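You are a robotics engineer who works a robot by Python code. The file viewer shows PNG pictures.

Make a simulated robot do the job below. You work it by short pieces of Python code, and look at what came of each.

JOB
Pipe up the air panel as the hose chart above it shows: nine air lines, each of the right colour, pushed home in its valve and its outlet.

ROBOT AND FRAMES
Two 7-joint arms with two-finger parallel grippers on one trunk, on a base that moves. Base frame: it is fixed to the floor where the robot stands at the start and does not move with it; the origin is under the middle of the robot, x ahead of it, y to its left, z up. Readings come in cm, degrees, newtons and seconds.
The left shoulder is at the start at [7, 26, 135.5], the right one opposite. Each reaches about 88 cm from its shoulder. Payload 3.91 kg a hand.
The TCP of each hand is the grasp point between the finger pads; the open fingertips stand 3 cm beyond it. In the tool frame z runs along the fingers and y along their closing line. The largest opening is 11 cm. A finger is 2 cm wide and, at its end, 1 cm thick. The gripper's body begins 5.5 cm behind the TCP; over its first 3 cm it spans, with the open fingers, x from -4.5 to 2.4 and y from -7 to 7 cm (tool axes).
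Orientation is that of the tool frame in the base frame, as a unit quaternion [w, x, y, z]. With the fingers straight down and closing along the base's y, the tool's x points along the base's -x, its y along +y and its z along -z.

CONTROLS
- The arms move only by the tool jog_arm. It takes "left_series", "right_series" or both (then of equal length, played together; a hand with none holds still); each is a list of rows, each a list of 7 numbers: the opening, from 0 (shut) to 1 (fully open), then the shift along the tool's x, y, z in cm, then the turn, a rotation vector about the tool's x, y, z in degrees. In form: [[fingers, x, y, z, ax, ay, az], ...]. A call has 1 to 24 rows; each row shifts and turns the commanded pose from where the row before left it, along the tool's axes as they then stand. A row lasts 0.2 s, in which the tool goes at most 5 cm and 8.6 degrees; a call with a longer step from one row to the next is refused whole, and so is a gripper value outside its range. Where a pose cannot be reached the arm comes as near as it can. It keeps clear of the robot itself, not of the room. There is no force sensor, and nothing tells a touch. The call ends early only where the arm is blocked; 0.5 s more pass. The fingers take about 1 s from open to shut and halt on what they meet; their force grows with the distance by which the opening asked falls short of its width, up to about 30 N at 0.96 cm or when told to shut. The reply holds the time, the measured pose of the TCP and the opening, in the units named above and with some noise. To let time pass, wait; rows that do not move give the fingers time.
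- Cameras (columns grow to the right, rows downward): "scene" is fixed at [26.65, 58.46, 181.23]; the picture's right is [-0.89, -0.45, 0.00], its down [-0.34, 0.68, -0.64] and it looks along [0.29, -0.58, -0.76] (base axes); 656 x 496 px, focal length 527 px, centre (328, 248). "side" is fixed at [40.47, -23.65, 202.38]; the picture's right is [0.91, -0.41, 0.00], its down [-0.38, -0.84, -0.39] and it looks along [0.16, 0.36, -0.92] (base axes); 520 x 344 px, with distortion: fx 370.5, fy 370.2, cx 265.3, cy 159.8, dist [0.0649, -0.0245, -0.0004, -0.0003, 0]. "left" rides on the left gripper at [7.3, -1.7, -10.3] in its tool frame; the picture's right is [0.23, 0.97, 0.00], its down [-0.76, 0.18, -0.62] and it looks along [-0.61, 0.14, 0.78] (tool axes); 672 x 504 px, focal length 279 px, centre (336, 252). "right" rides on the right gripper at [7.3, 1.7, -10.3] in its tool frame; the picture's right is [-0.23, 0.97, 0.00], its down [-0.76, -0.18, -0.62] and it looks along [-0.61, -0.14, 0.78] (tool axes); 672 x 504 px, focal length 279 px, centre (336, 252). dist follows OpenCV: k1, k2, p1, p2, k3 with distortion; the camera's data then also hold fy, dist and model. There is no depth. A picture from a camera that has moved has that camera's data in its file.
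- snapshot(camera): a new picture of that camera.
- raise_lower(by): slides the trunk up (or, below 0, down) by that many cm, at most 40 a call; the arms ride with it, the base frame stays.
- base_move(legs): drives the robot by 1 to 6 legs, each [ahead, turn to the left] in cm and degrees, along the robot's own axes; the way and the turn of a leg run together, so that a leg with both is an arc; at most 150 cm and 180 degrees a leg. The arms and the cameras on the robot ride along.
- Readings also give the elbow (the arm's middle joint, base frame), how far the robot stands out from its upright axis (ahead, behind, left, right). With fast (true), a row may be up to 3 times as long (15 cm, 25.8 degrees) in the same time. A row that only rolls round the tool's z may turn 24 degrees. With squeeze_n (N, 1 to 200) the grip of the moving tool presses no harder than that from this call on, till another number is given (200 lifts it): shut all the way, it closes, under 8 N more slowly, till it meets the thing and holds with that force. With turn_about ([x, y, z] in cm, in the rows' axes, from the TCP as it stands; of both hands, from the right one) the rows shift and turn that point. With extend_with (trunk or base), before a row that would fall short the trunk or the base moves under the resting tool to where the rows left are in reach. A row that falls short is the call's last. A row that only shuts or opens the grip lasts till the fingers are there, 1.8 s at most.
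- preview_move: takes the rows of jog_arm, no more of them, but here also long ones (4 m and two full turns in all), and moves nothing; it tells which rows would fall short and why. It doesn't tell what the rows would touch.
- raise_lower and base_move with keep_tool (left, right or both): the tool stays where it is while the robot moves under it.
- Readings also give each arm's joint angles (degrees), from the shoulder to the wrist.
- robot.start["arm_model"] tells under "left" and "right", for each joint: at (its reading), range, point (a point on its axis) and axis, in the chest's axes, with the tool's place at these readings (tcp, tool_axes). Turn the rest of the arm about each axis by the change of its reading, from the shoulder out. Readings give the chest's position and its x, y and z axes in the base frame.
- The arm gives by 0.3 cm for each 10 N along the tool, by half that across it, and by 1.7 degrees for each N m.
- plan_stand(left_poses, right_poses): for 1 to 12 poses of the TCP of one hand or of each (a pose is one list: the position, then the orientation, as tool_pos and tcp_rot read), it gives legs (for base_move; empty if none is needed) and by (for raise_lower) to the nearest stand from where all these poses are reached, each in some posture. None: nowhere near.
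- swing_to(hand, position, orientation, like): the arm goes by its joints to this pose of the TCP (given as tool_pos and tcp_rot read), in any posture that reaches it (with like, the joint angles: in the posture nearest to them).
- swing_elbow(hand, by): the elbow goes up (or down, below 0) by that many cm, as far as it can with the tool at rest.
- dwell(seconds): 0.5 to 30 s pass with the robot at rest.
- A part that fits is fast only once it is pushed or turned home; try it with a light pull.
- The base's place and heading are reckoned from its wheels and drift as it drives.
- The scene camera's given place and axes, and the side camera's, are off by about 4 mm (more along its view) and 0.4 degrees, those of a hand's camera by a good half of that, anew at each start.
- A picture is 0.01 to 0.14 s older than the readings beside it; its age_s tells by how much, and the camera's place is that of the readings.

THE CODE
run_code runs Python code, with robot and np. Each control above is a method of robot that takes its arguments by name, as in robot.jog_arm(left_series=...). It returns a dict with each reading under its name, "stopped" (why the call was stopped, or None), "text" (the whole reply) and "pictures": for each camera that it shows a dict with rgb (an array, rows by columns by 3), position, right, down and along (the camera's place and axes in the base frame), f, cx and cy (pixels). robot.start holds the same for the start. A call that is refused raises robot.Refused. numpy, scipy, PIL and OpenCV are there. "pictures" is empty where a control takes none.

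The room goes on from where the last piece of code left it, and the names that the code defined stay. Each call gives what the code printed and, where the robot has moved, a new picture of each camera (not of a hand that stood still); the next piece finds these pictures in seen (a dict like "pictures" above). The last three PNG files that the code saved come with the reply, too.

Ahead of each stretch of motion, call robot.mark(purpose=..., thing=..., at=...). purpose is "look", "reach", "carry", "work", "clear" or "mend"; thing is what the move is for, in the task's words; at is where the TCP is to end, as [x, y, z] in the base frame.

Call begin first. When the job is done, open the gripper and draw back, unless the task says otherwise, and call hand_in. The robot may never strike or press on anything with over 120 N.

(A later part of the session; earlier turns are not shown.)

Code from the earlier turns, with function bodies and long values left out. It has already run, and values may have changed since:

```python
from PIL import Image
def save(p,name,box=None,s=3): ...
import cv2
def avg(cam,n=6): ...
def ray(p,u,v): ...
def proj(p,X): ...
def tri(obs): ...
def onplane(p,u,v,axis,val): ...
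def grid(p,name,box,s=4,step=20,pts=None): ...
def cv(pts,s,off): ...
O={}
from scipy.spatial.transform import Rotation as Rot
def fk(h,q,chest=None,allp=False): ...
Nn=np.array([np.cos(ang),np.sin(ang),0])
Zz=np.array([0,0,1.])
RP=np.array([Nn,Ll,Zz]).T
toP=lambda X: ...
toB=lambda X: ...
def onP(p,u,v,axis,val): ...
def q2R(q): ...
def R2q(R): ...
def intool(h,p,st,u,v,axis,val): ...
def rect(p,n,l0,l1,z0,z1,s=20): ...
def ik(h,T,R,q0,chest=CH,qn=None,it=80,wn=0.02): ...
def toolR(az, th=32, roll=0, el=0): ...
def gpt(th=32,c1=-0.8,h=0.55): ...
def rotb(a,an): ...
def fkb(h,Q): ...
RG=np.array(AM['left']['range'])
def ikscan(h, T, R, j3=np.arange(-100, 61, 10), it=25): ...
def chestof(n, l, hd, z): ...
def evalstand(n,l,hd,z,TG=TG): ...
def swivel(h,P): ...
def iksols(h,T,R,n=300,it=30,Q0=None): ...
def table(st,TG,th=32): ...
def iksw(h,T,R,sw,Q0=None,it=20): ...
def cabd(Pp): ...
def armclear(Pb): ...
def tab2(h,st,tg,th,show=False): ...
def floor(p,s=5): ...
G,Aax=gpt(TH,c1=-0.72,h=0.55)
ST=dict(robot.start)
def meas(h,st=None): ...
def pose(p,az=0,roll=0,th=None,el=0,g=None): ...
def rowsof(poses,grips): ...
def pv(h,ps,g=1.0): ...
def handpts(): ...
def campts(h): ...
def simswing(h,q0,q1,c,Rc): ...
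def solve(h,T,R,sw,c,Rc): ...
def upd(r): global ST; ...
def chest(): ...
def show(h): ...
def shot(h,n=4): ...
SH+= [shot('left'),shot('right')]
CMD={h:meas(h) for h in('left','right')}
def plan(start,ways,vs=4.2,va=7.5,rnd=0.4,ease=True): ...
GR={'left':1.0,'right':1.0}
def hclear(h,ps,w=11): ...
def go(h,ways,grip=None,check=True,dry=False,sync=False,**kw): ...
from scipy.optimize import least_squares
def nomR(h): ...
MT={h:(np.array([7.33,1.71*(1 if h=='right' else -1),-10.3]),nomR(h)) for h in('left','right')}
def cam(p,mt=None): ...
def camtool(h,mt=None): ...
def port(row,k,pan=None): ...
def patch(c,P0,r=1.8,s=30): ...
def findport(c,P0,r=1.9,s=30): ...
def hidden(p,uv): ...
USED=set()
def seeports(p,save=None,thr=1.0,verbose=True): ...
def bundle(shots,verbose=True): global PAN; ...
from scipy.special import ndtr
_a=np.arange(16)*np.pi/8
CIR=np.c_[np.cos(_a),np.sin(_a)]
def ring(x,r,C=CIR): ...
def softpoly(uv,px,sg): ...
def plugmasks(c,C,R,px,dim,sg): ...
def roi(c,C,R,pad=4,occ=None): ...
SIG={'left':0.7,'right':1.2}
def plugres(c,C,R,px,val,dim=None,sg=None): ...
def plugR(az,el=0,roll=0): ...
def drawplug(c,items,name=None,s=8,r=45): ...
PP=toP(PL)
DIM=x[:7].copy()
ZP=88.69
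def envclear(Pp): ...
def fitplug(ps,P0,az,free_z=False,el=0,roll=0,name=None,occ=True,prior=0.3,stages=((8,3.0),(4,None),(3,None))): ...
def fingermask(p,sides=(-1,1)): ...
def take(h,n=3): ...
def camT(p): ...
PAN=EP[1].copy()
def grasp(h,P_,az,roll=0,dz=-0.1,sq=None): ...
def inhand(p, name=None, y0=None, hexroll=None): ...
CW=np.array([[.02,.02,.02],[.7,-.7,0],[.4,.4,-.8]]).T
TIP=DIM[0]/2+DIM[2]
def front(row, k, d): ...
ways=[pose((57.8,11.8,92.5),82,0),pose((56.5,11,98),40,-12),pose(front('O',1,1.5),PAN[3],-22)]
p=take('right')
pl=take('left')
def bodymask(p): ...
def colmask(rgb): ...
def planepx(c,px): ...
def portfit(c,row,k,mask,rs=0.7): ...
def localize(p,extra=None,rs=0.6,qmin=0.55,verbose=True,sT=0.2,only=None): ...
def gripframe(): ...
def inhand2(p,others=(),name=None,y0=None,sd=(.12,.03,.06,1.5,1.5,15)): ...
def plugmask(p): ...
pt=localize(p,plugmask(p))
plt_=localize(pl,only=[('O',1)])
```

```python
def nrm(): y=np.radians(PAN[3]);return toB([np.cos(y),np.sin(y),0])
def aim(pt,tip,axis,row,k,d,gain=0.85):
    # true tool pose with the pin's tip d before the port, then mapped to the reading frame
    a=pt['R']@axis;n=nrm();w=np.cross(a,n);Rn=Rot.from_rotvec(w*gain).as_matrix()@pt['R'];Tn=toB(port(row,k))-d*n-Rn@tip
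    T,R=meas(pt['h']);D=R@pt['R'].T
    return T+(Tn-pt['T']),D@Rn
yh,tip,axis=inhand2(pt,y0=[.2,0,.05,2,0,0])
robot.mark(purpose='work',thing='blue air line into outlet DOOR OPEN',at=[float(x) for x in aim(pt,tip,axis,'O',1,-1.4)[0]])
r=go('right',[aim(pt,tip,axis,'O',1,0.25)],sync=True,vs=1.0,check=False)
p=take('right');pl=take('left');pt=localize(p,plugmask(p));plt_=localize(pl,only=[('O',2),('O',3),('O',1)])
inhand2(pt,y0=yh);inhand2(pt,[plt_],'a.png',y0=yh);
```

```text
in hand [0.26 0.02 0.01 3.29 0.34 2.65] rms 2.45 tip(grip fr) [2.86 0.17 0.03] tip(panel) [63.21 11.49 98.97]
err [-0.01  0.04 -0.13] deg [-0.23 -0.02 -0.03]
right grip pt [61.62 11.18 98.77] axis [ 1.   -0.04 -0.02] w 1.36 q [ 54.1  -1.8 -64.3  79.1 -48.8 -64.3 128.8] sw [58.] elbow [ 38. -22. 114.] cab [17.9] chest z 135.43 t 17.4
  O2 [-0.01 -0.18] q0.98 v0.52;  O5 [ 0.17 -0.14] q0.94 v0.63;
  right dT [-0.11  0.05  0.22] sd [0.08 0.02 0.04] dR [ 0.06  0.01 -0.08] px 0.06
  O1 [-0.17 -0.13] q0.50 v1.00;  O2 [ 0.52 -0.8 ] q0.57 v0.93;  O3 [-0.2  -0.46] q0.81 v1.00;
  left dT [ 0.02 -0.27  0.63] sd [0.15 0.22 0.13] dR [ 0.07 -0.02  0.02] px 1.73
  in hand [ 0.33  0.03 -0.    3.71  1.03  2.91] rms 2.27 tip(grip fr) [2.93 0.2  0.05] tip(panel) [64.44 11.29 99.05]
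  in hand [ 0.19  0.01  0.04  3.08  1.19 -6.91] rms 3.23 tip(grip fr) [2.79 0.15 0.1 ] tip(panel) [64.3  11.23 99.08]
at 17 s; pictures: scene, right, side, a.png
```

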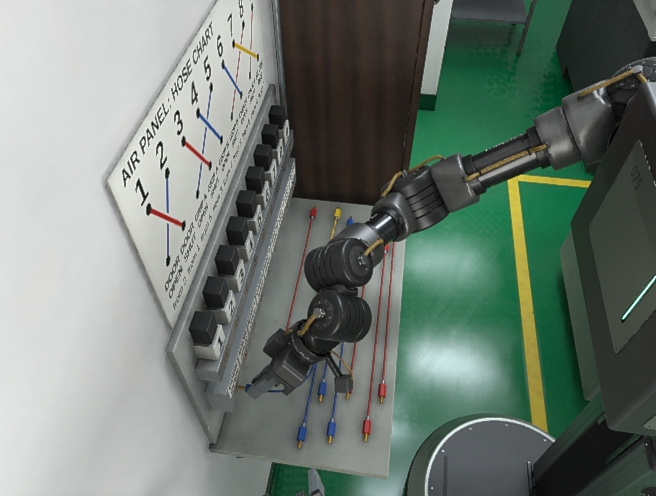

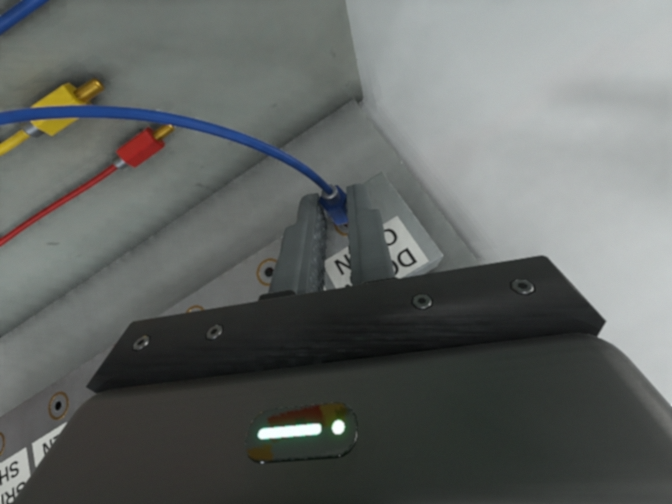

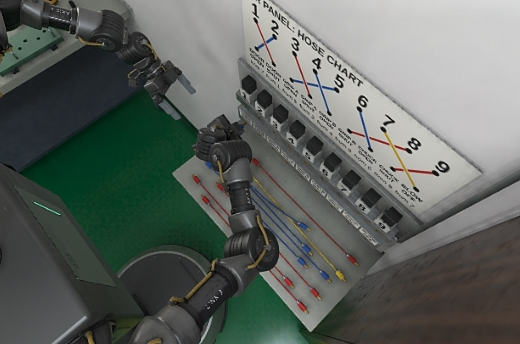

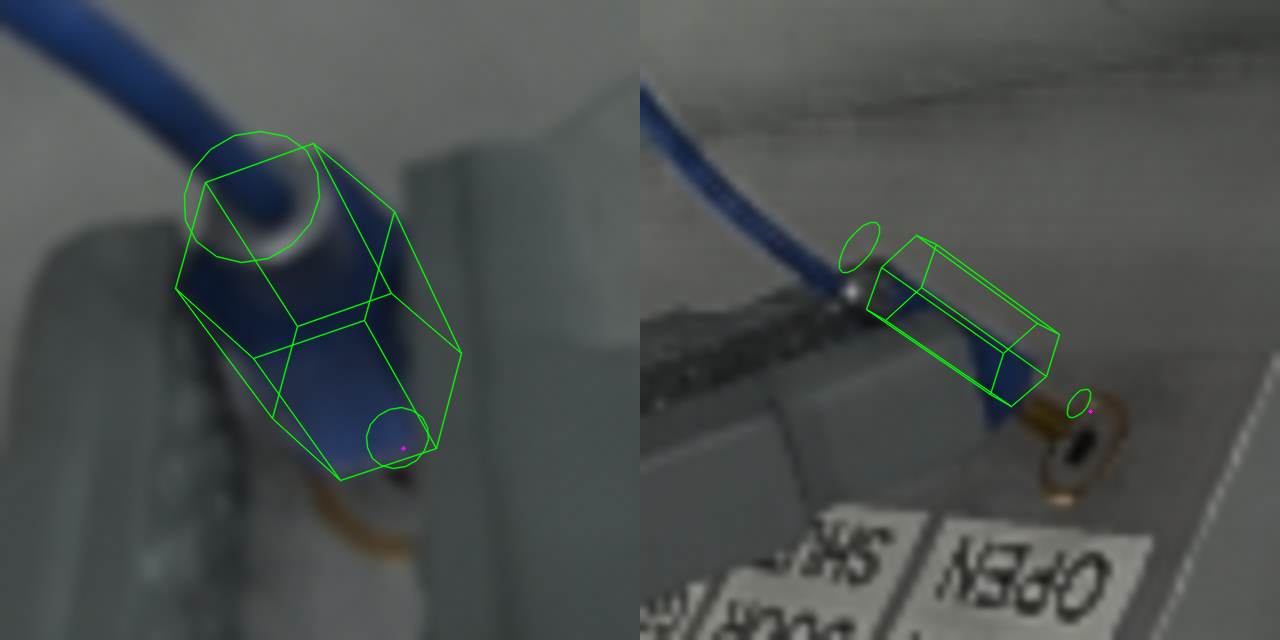

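```python
def push(h,dist,steps=(.3,.3,.25,.15),grip=None):
    T,R=CMD[h];n=nrm();ps=[];s=0
    for f in steps: s+=f*dist;ps.append((T+s*n,R))
    r=upd(robot.jog_arm(**{h+'_series':rowsof([CMD[h]]+ps,[GR[h] if grip is None else grip]*len(ps))}));CMD[h]=ps[-1]
    print('err',toP(meas(h)[0]-CMD[h][0]),'deg',toP(np.degrees(Rot.from_matrix(meas(h)[1]@R.T).as_rotvec())));show(h);return r
CMD['right']=meas('right');g0=toP(pt['T']+pt['R']@G)
r=push('right',1.95)
p=take('right');pl=take('left');pt=localize(p,plugmask(p));print('moved',toP(pt['T']+pt['R']@G)-g0)
inhand2(pt,y0=yh,name='a.png');grid(pl,'b.png',(270,205,350,275),12)
```

```text
err [-0.41  0.1   0.15] deg [0.12 0.17 0.19]
right grip pt [63.15 11.31 98.92] axis [ 1.   -0.03 -0.03] w 1.36 q [ 56.3  -2.3 -65.5  75.1 -47.2 -60.7 127.7] sw [61.] elbow [ 39. -22. 116.] cab [18.2] chest z 135.49 t 18.7
  O2 [-0.   -0.12] q0.96 v0.96;  O5 [ 0.12 -0.12] q0.86 v1.00;
  right dT [-0.08  0.04  0.15] sd [0.07 0.02 0.04] dR [-0.01 -0.01 -0.04] px 0.02
moved [1.56 0.11 0.07]
  in hand [0.27 0.03 0.   3.7  0.69 3.37] rms 2.60 tip(grip fr) [2.86 0.2  0.03] tip(panel) [65.94 11.43 99.1 ]
at 19 s; pictures: scene, right, side, a.png, b.png
```

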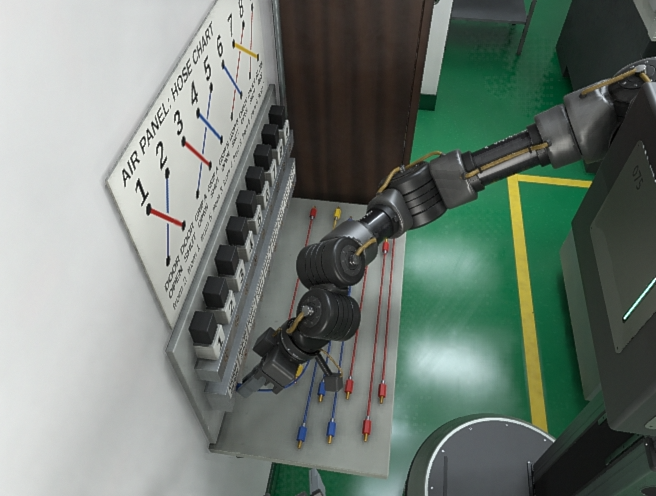

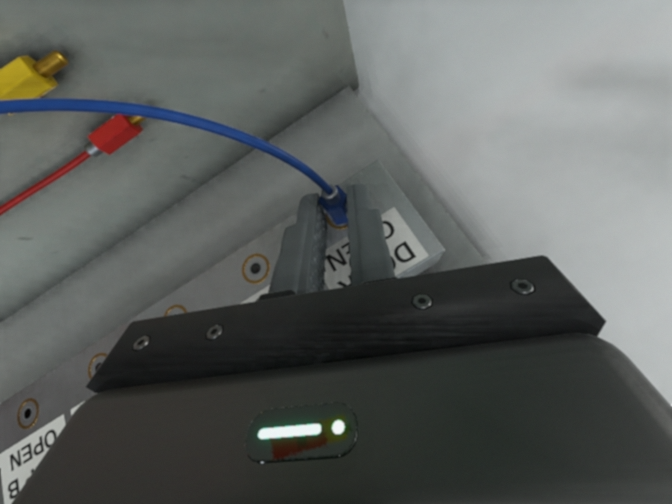

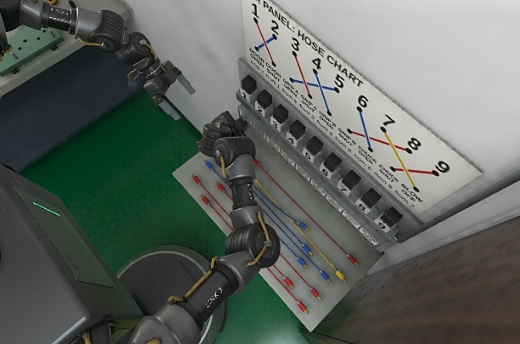

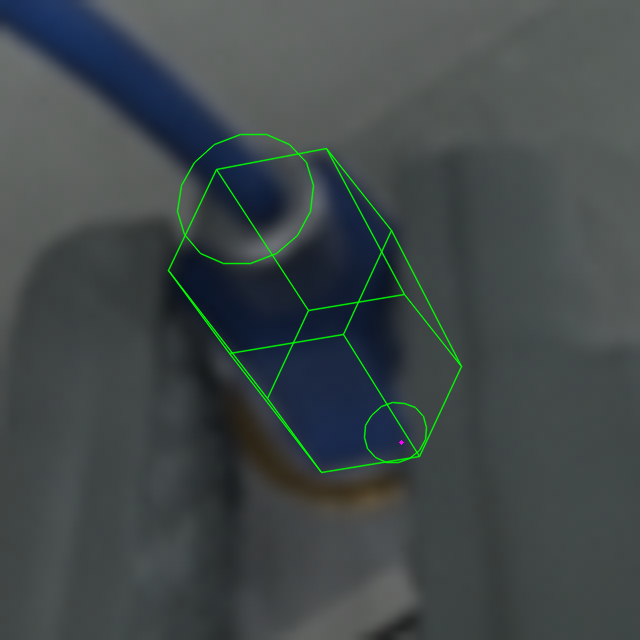

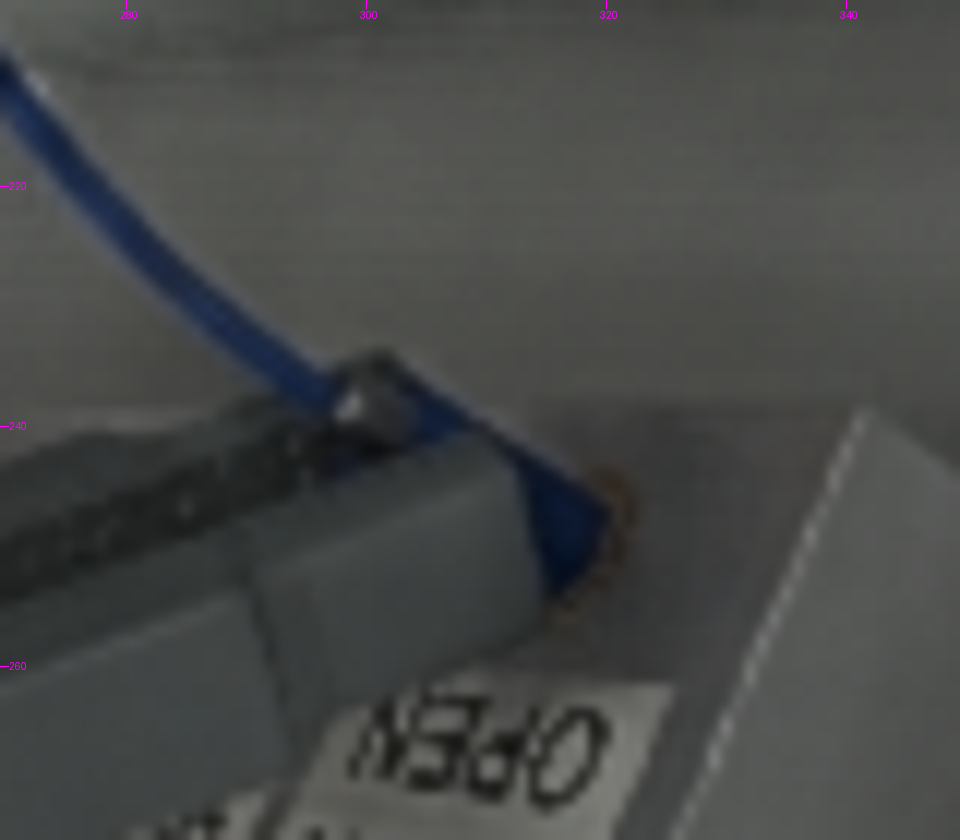

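```python
plq=dict(pl,T=SH[6]['T']+toB([0.09,0.03,0.09])+(np.array([41.97,44.25,103.49])-SH[6]['T'])*1.0)
c=cam(plq);C=toB(port('O',1))-nrm()*DIM[0]/2
im=drawplug(c,[(C,plugR(PAN[3],0,22)),(C-0.2*nrm(),plugR(PAN[3],0,22))],s=14,r=22)
uv=proj(c,toB(port('O',1)+np.c_[0*_a,CIR*.83]))
for j,CC in enumerate((C,C-0.2*nrm())):
    o=(proj(c,CC)-22).round();cv2.polylines(im,[((uv-o+.5)*14+[j*616,0]).astype(np.int32)],True,(255,0,255),1)
Image.fromarray(im).save('a.png')
g1=toP(pt['T']+pt['R']@G)
r=push('right',-0.75,steps=(.6,.4))
p=take('right');pl=take('left');pt=localize(p,plugmask(p));print('moved',toP(pt['T']+pt['R']@G)-g1)
inhand2(pt,y0=yh);grid(pl,'b.png',(270,205,350,275),12)
```

```text
err [0.32 0.13 0.1 ] deg [ 0.3  -0.45 -0.07]
right grip pt [63.15 11.33 98.89] axis [ 1.   -0.04 -0.01] w 1.36 q [ 56.   -1.9 -66.1  76.2 -46.1 -61.5 127.7] sw [61.] elbow [ 39. -22. 116.] cab [18.] chest z 135.41 t 19.4
  O2 [ 0.01 -0.12] q0.96 v0.95;  O5 [ 0.18 -0.13] q0.86 v1.00;
  right dT [-0.12  0.04  0.17] sd [0.07 0.02 0.04] dR [-0.04 -0.02 -0.04] px 0.02
moved [-0.03  0.02 -0.01]
  in hand [ 0.29  0.03 -0.    3.83  0.95  3.97] rms 2.66 tip(grip fr) [2.89 0.21 0.04] tip(panel) [65.93 11.44 99.14]
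at 19 s; pictures: scene, side, a.png, b.png
```

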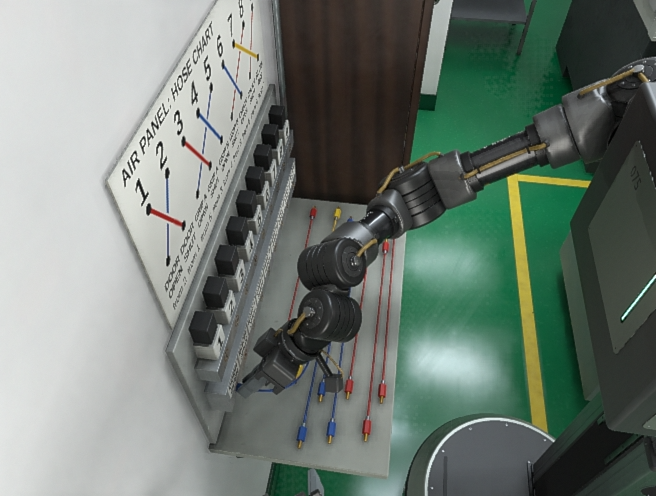

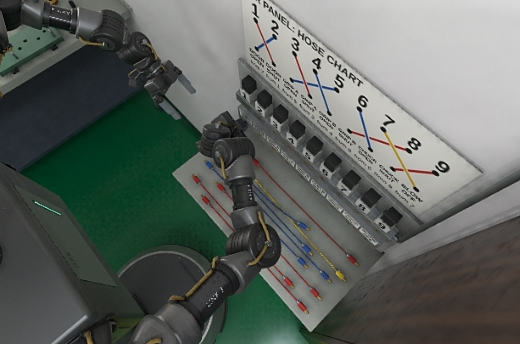

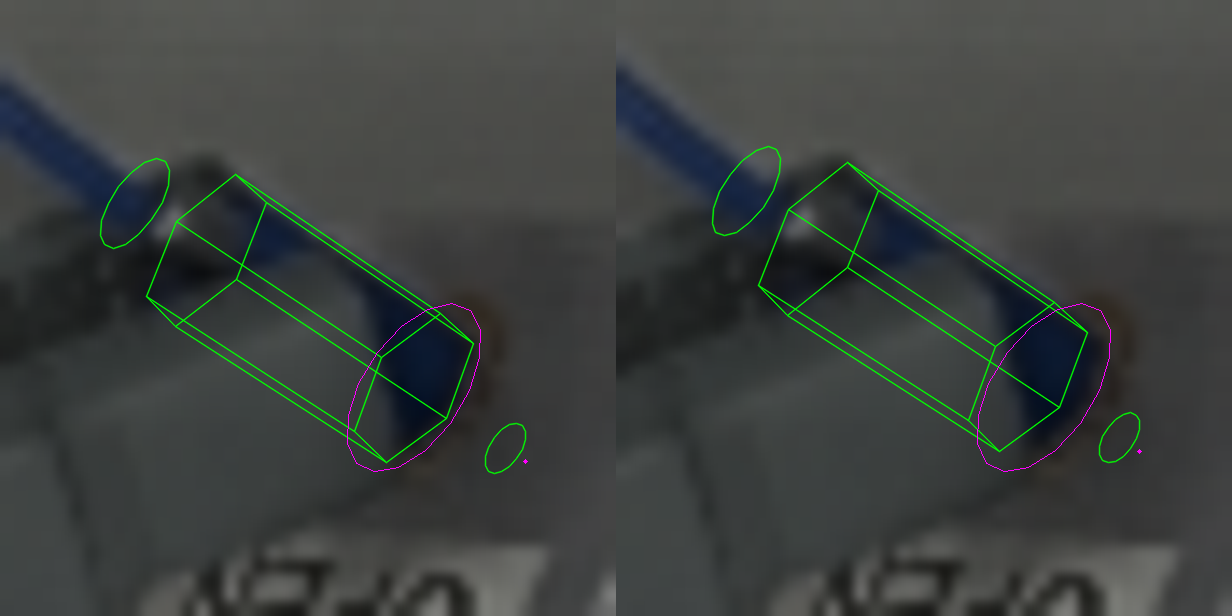

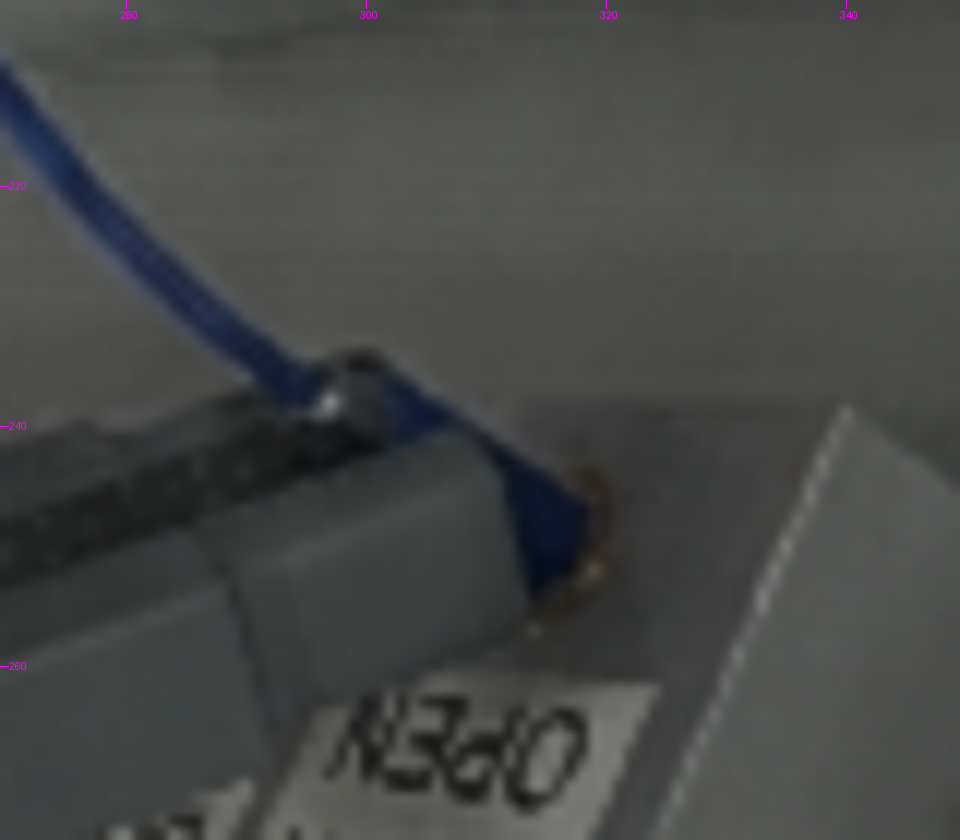

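```python
from scipy.optimize import minimize
USED.add(('O',1))
LH=42.5-DIM[0]-2*0.7
def rod(P0,d0,P1,d1,Lg,N=22,X0=None,floor=88.25):
    # clamped both ends (P: hose start, d: direction leaving the plug)
    ds=LH/N
    if X0 is None:
        t=np.linspace(0,1,200)[:,None];lo,hi=0,60
        for _ in range(20):
            m=(lo+hi)/2;B=(1-t)**3*P0+3*(1-t)**2*t*(P0+m*d0)+3*(1-t)*t**2*(P1+m*d1)+t**3*P1;s=np.r_[0,np.cumsum(np.linalg.norm(np.diff(B,axis=0),axis=1))]
            lo,hi=(m,hi) if s[-1]<LH else (lo,m)
        X0=np.array([np.interp(np.linspace(0,s[-1],N+1),s,B[:,j]) for j in range(3)]).T
    def E(x):
        X=np.r_[[P0-ds*d0,P0],x.reshape(-1,3),[P1,P1-ds*d1]];D2=X[2:]-2*X[1:-1]+X[:-2];w=np.ones(len(D2));w[0]=w[-1]=2
        e=.5*(w[:,None]*D2**2).sum()/ds**3;g=np.zeros_like(X);q=w[:,None]*D2/ds**3;g[2:]+=q;g[1:-1]-=2*q;g[:-2]+=q
        D=np.diff(X,axis=0);L=np.linalg.norm(D,axis=1);e+=.5*8*((L-ds)**2).sum();q=8*((L-ds)/L)[:,None]*D;g[1:]+=q;g[:-1]-=q
        e+=ds/Lg**3*X[:,2].sum();g[:,2]+=ds/Lg**3;pen=np.minimum(X[:,2]-floor,0);e+=.5*(pen**2).sum();g[:,2]+=pen
        return e,g[2:-2].ravel()
    s=minimize(E,X0[1:-1].ravel(),jac=True,method='L-BFGS-B',options=dict(maxiter=4000,ftol=1e-14,gtol=1e-7))
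    return np.r_[[P0],s.x.reshape(-1,3),[P1]]
def hose0(row,k): return port(row,k)-[3.2,0,0]
mN=np.array([-1.,0,0]);dirv=lambda az:np.array([np.cos(np.radians(az)),np.sin(np.radians(az)),0])
sd_=avg('side',3);sc_=avg('scene',3)
# static cameras: take their bias out with the known plugs
def bias(c,name):
    X=toB(np.c_[PP[:,0]+.25,PP[:,1]+.12,np.full(18,ZP)]);return np.median([np.array(O[name][i])-proj(c,X[i]) for i in range(18) if O[name][i]],0)
for nm,c in(('side',sd_),('scene',sc_)):
    b=bias(c,nm);print(nm,b);c['cx']+=b[0];c['cy']+=b[1]
SB={'side':(sd_['cx'],sd_['cy']),'scene':(sc_['cx'],sc_['cy'])}
def fixed(nm,n=3):
    c=avg(nm,n);c['cx'],c['cy']=SB[nm];return c
def top(c,z=ZP,s=16):
    Nq,Lq=np.meshgrid(np.arange(68,32,-1/s),np.arange(22,-50,-1/s),indexing='ij');uv=proj(c,toB(np.stack([Nq,Lq,0*Nq+z],-1))).astype(np.float32)
    im=cv2.remap(c['rgb'],uv[...,0],uv[...,1],cv2.INTER_CUBIC).copy()
    for n in range(35,68,5): cv2.line(im,(0,int((68-n)*s)),(10,int((68-n)*s)),(255,0,255),1);cv2.putText(im,str(n),(12,int((68-n)*s)+4),0,.4,(255,0,255))
    for l in range(-45,22,5): cv2.line(im,(int((22-l)*s),0),(int((22-l)*s),10),(255,0,255),1);cv2.putText(im,str(l),(int((22-l)*s)-8,22),0,.4,(255,0,255))
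    return im
Image.fromarray(np.vstack([top(sd_),top(sc_)])).save('a.png')
y=fitplug([sd_],toP(onplane(sd_,303,226,2,ZP)),-73,stages=((4,1.5),(3,.8)))
ims=[]
for c in(cam(pt),cam(plq)|{'rgb':pl['rgb']}):
    im=cv2.resize(c['rgb'][:330,:450],None,fx=2,fy=2,interpolation=cv2.INTER_CUBIC)
    for Lg,col in((6,(255,0,0)),(9,(0,255,0)),(14,(255,255,0))):
        X=rod(hose0('O',1),mN,y[:3]-1.9*dirv(y[3]),-dirv(y[3]),Lg);Xb=toB(X);ok=(Xb-c['position'])@c['along']>1
        for u in proj(c,Xb[ok]): cv2.circle(im,(int(u[0]*2+1),int(u[1]*2+1)),2,col,-1)
    ims.append(im)
Image.fromarray(np.hstack(ims)).save('b.png')
for Lg in(6,9,14):
    X=rod(hose0('O',1),mN,hose0('V',2),mN,Lg);print(Lg,'loop: n min',X[:,0].min().round(1),'z min',X[:,2].min().round(1),X[::3,[0,2]].round(0).tolist())
```

```text
side [ 0.59 -0.12]
scene [ 1.74 -1.17]
plug [ 57.24 -23.15  88.69 -78.41   0.     0.  ] rms 4.9
6 loop: n min 54.9 z min 89.9 [[61.0, 99.0], [57.0, 96.0], [56.0, 91.0], [55.0, 90.0], [55.0, 95.0], [56.0, 100.0], [57.0, 105.0], [60.0, 109.0]]
9 loop: n min 48.2 z min 94.6 [[61.0, 99.0], [57.0, 97.0], [52.0, 95.0], [49.0, 96.0], [49.0, 100.0], [51.0, 104.0], [55.0, 108.0], [60.0, 110.0]]
14 loop: n min 45.9 z min 97.8 [[61.0, 99.0], [56.0, 98.0], [51.0, 98.0], [47.0, 100.0], [46.0, 104.0], [50.0, 108.0], [54.0, 110.0], [60.0, 110.0]]
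at 19 s; pictures: a.png, b.png
```

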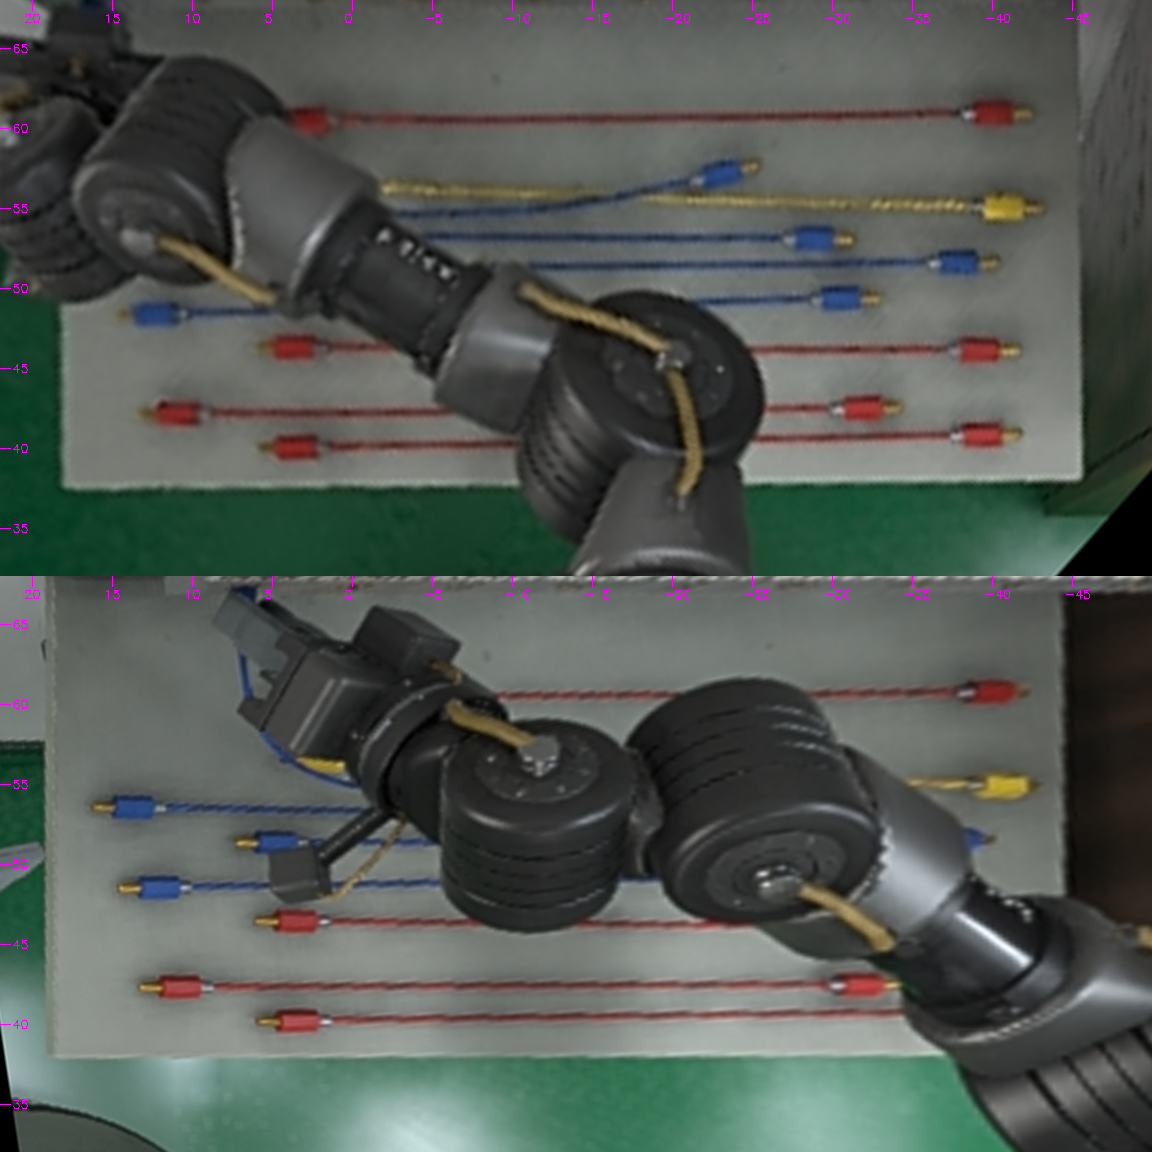

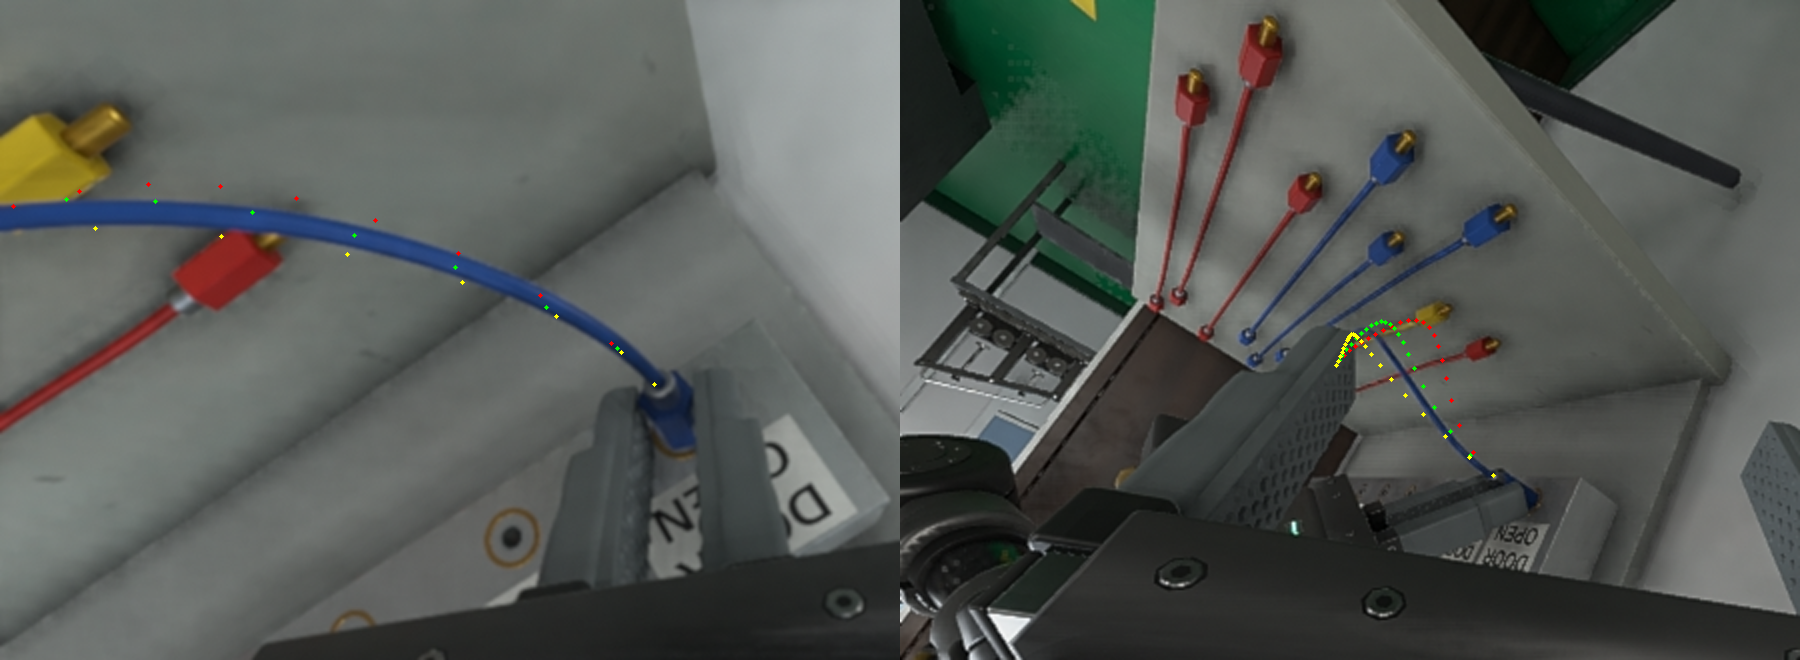

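```python
ct=camtool('right')
def toolpt(u,v,ax,val):
    o,d=ray(ct,u,v);return o+(val-o[ax])/d[ax]*d
for uv in[(548,255),(606,321),(598,335),(640,385),(665,420),(132,321),(87,386),(92,397),(40,470)]: print(uv,toolpt(*uv,0,2.4))
def boxpts(lo,hi,st=1.0):
    g=[np.linspace(a,b,max(2,int(np.ceil((b-a)/st))+1)) for a,b in zip(lo,hi)];X=np.stack(np.meshgrid(*g),-1).reshape(-1,3)
    return X[((X==np.array(lo))|(X==np.array(hi))).any(1)]
def cylpts(c,ax,r,hl):
    ax=np.array(ax,float);e1=np.cross(ax,[.3,.5,.81]);e1/=np.linalg.norm(e1);e2=np.cross(ax,e1)
    return np.concatenate([c+t*ax+r*(np.outer(CIR[:,0],e1)+np.outer(CIR[:,1],e2)) for t in np.linspace(-hl,hl,max(2,int(hl)+1))]+[c+t*ax+r/2*(np.outer(CIR[::2,0],e1)+np.outer(CIR[::2,1],e2)) for t in(-hl,hl)])
def handmodel(h,w):
    d=dict(fing=np.concatenate([np.r_[boxpts((-1,w/2,0),(1,w/2+1,3)),boxpts((-1,w/2,-5.5),(1,w/2+1.5,0))]*[1,s,1] for s in(1,-1)]),
      hous=np.r_[boxpts((-2.4,-5.25,-7.3),(2.4,5.25,-5.5)),boxpts((-2.4,-5.3,-10.3),(2.4,5.3,-7.3)),boxpts((-4.5,-2.2,-10.5),(-2.4,2.2,-7))],
      flan=cylpts(np.array([0,0,-12.6]),[0,0,1],3.7,2.2),cam=np.r_[campts(h),MT[h][0]+np.linspace(0,1,5)[:,None]*(np.array([3.5,0,-13])-MT[h][0])])
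    return d
def wristpts(h,q,c,Rc):
    t,r,P,A=fkb(h,np.array(q,float)[None]);P=P[0]@Rc.T+c;A=A[0]@Rc.T;f=P[3]-P[4];f/=np.linalg.norm(f)
    return np.r_[cylpts(P[5],A[5],4.0,4.8),cylpts(P[4],A[4],4.3,5.2),cylpts(P[4]+12*f,f,4.2,8),cylpts(P[3],A[3],5.2,6)]
ST_=ST;c=cam(plq);im=pl['rgb'].copy();im=cv2.resize(im[120:300,100:360],None,fx=5,fy=5,interpolation=cv2.INTER_CUBIC)
sc=fixed('scene');im2=cv2.resize(sc['rgb'][170:420,220:480],None,fx=5,fy=5,interpolation=cv2.INTER_CUBIC)
T,R=meas('right');X=np.r_[T+np.concatenate(list(handmodel('right',1.36).values()))@R.T,wristpts('right',ST['right_joint angles'],*chest())]
for u in proj(sc,X): cv2.circle(im2,(int((u[0]-220+.5)*5),int((u[1]-170+.5)*5)),1,(0,255,0),-1)
Image.fromarray(im2).save('a.png')
for n0,roll,w,dz in[(59.75,8,3.2,0.3),(59.75,8,3.2,2.5),(59.75,5,3.2,0.3),(58.9,0,1.5,0),(59.0,0,1.5,0)]:
    T,R=pose((n0,2.8,ZP+dz),90.5,roll);print(n0,roll,dz,{k:envclear(toP(T+v@R.T)).min().round(2) for k,v in handmodel('right',w).items()})
```

```text
(548, 255) [ 2.4   5.41 -5.59]
(606, 321) [ 2.4   5.36 -7.38]
(598, 335) [ 2.4   5.08 -7.61]
(640, 385) [ 2.4   5.07 -8.46]
(665, 420) [ 2.4   5.02 -8.91]
(132, 321) [ 2.4  -5.27 -5.55]
(87, 386) [ 2.4  -5.26 -7.36]
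(92, 397) [ 2.4  -4.9  -7.64]
(40, 470) [ 2.4  -4.98 -8.93]
59.75 8 0.3 {'fing': np.float64(0.04), 'hous': np.float64(0.8), 'flan': np.float64(2.8), 'cam': np.float64(4.59)}
59.75 8 2.5 {'fing': np.float64(2.24), 'hous': np.float64(0.51), 'flan': np.float64(2.8), 'cam': np.float64(5.27)}
59.75 5 0.3 {'fing': np.float64(0.18), 'hous': np.float64(0.36), 'flan': np.float64(2.26), 'cam': np.float64(4.61)}
58.9 0 0 {'fing': np.float64(0.1), 'hous': np.float64(0.5), 'flan': np.float64(2.14), 'cam': np.float64(4.32)}
59.0 0 0 {'fing': np.float64(0.1), 'hous': np.float64(0.4), 'flan': np.float64(2.04), 'cam': np.float64(4.32)}
at 19 s; pictures: a.png
```

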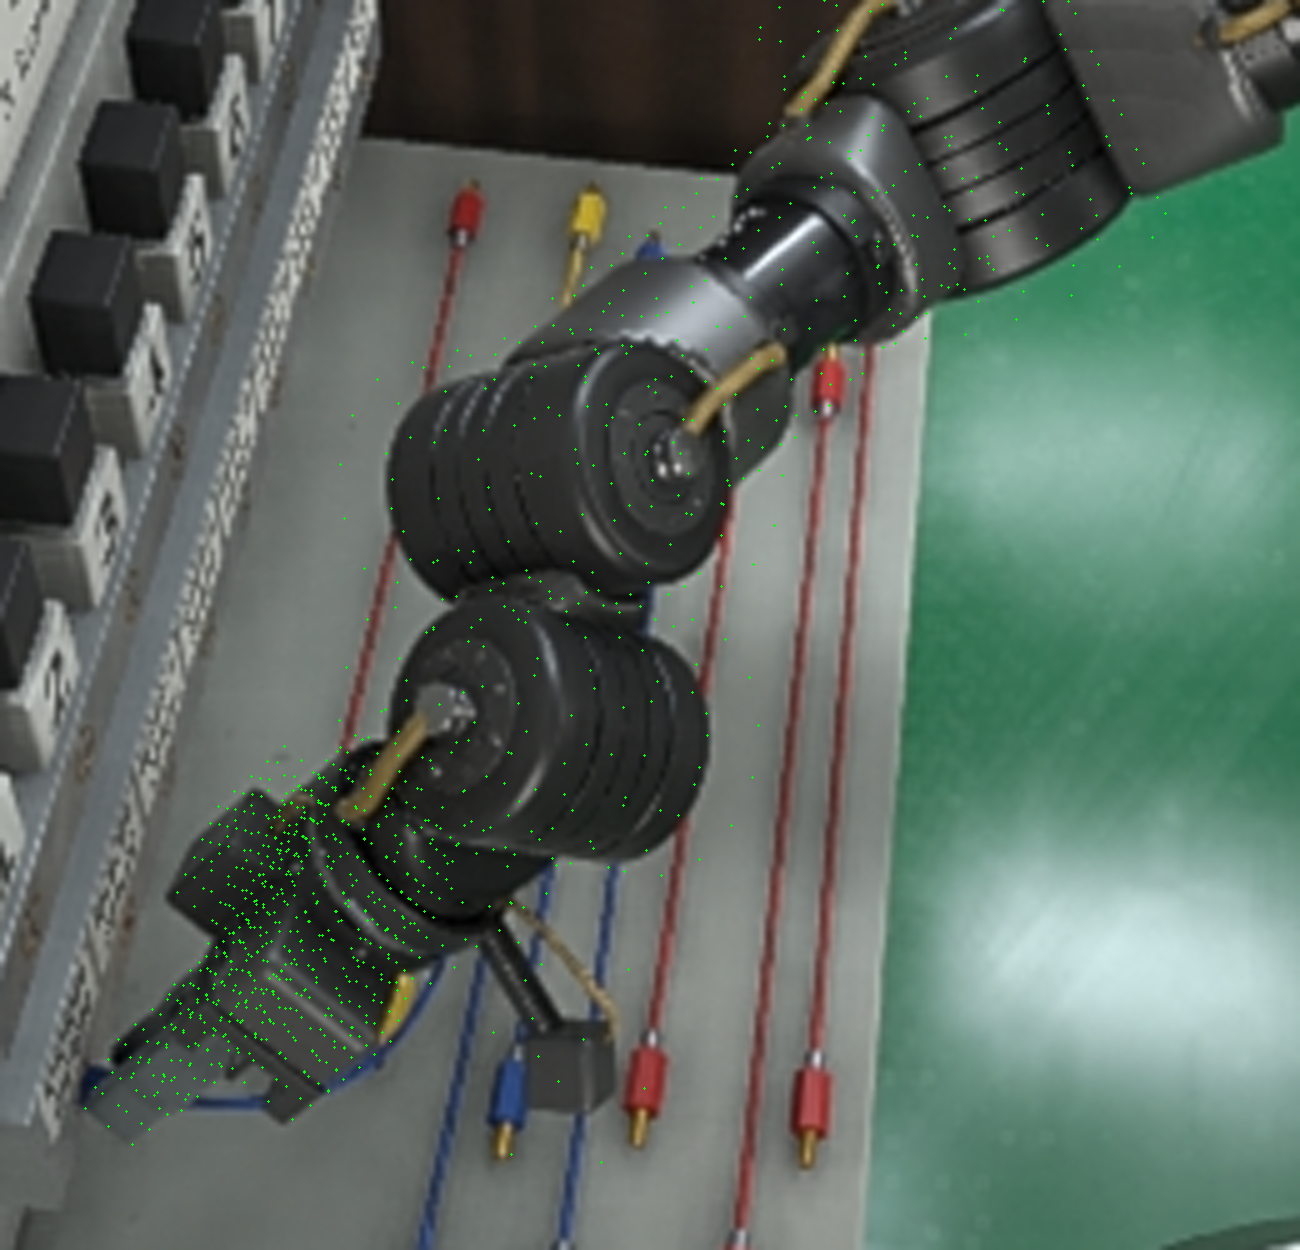

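```python
from scipy.spatial import cKDTree
def wristpts(h,q,c,Rc):
    t,r,P,A=fkb(h,np.array(q,float)[None]);P=P[0]@Rc.T+c;A=A[0]@Rc.T;f=P[3]-P[4];f/=np.linalg.norm(f)
    return np.r_[cylpts(P[5],A[5],3.8,4.6),cylpts(P[4],A[4],4.0,4.8),cylpts(P[4]+11*f,f,4.0,7)],cylpts(P[3],A[3],5.0,5.8)
def track(h,ps,q0=None,ch=None):
    c,Rc=ch or chest();q=np.array(ST[h+'_joint angles'] if q0 is None else q0,float);out=[]
    for T,R in ps:
        T=(T-c)@Rc;R=Rc.T@R
        for _ in range(6):
            t,r,P,A=fkb(h,q[None]);e=np.r_[T-t[0],Rot.from_matrix(R@r[0].T).as_rotvec()*30];J=np.r_[np.cross(A[0],t[0]-P[0]).T,A[0].T*30]*np.pi/180
            w=np.clip(np.minimum(q-RG[:,0],RG[:,1]-q)/25,0.03,1);dq=w*(J.T@np.linalg.solve(J*w@J.T+1e-3*np.eye(6),e));q=np.clip(q+dq*min(1,15/(np.abs(dq).max()+1e-9)),RG[:,0],RG[:,1])
        out.append(q.copy())
    return np.array(out)
CAB={}
def dense(X,k=4): t=np.arange(len(X));tt=np.linspace(0,len(X)-1,k*len(X));return np.array([np.interp(tt,t,X[:,j]) for j in range(3)]).T
def plugpts(row,k): return port(row,k)+np.concatenate([ring(-x,.55) for x in(.5,1.5,2.4)])
def checkpath(h,ways,w=None,skip=(),q0=None,ch=None,start=None,**kw):
    ps,_=plan(start or meas(h),ways,**kw);Q=track(h,ps,q0,ch);hm=handmodel(h,w or GR[h]*11 or 1.4);ch=ch or chest();rows={}
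    obs={k:cKDTree(dense(X)) for k,X in CAB.items() if k not in skip};obs.update({'%s%d'%u:cKDTree(plugpts(*u)) for u in USED if u not in skip})
    for i,((T,R),q) in enumerate(zip(ps,Q)):
        parts={k:toP(T+v@R.T) for k,v in hm.items()};a,b=wristpts(h,q,*ch);parts['wrist']=toP(a);parts['elbow']=toP(b)
        for k,X in parts.items():
            rows.setdefault('env-'+k,[]).append(envclear(X).min())
            for o,t in obs.items(): rows.setdefault(o+'-'+k,[]).append(t.query(X)[0].min()-.2)
    for k,v in rows.items():
        if min(v)<(1.5 if 'elbow' not in k else 4): print('  ',k.ljust(12),np.round(v,1))
    mg=np.minimum(Q-RG[:,0],RG[:,1]-Q);print('  rows',len(ps),'margin',mg.min(1).round().astype(int),'j',mg.argmin(1)+1,'q end',Q[-1].round(),'sw',swivel(h,fkb(h,Q[-1:])[2]).round());return Q[-1],ps[-1]
CAB['L1']=rod(hose0('O',1),mN,y[:3]-1.9*dirv(y[3]),-dirv(y[3]),11);L1R=y.copy()
def release(h,w=2.8):
    T,R=meas(h);d=CMD[h][1].T@(T-CMD[h][0])*0.8
    r=upd(robot.jog_arm(**{h+'_series':[[w/11,*map(float,d),0,0,0],[w/11,0,0,0,0,0,0]]}));GR[h]=w/11;CMD[h]=meas(h);return r
def backz(h,d):
    T,R=meas(h);return T-d*R[:,2],R
tgt=np.array([59.7,2.85,ZP])
ways=[backz('right',4.5),pose((57.5,4.5,101),45,-5),pose((59,2.6,96),86,7),pose(tgt+[0,0,2.2],89,7)]
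checkpath('right',ways,w=3.2);go('right',ways,dry=True,sync=True)
```

```text
env-hous     [5.3 6.9 6.8 6.7 6.4 6.  5.6 5.2 4.7 4.1 3.5 2.9 2.4 1.9 1.  0.7]
  rows 16 margin [21 19 19 18 18 18 18 19 20 22 23 24 25 25 28 30] j [2 5 5 5 5 5 5 5 5 5 5 5 5 5 5 5] q end [ 59.  12. -72.  65. -54.  -7.  34.] sw [79.]
16 rows; every row is in reach | clear [1.9 3.6 3.9 4.3 4.6 4.9 5.2 4.8 4.3 3.7 3.1 2.4 1.9 1.5 0.5 0.4]
at 19 s; pictures: scene, side
```

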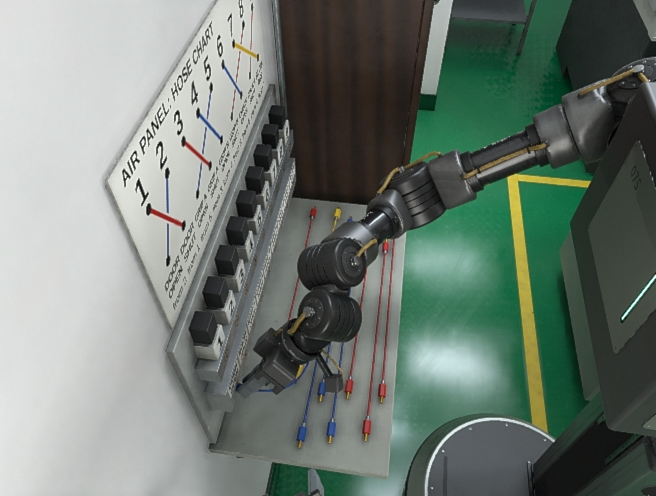

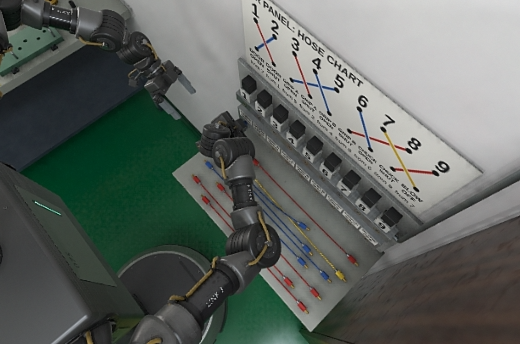

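```python
def leave(h,ways,w=2.8,**kw):
    # open, then follow the ways, in one call; CMD holds the (slightly preloaded) commanded pose
    ps,_=plan(CMD[h],ways,**kw);g=w/11;rows=[[g,0,0,0,0,0,0]]+rowsof([CMD[h]]+ps,[g]*len(ps))
    for i in range(0,len(rows),24):
        r=upd(robot.jog_arm(**{h+'_series':rows[i:i+24]}));CMD[h]=ps[min(i+24,len(rows))-2];GR[h]=g;e=meas(h)[0]-CMD[h][0]
        if r.get('stopped') or np.linalg.norm(e)>1: print(r['text']);break
    print('err',toP(e));show(h);return r
def mk(purpose,thing,T): robot.mark(purpose=purpose,thing=thing,at=[round(float(x),1) for x in T])
mk('reach','red air line nearest the panel, left plug',pose(tgt,89,7)[0])
r=leave('right',ways,3.2)
p=take('right');pl=take('left')
y=fitplug([p],[60.45,2.6,ZP],90.6,name='a.png');y2=fitplug([p],[56.5,1.9,ZP],88.5);y3=fitplug([p],[51.35,4.7,ZP],90.7)
grid(pl,'b.png',(130,80,400,300),5)
```

```text
err [-0.31 -0.12  0.19]
right grip pt [59.37  2.73 91.08] axis [0.02 1.   0.  ] w 3.15 q [ 58.7  12.4 -70.5  64.5 -55.5  -6.5  33.4] sw [79.] elbow [ 40. -32. 117.] cab [8.6] chest z 135.49 t 23.7
plug [60.43  2.39 88.69 90.94  0.    0.  ] rms 2.14
plug [56.45  1.74 88.69 87.98  0.    0.  ] rms 3.31
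plug [51.3   4.54 88.69 90.32  0.    0.  ] rms 3.11
at 24 s; pictures: scene, right, side, a.png, b.png
```

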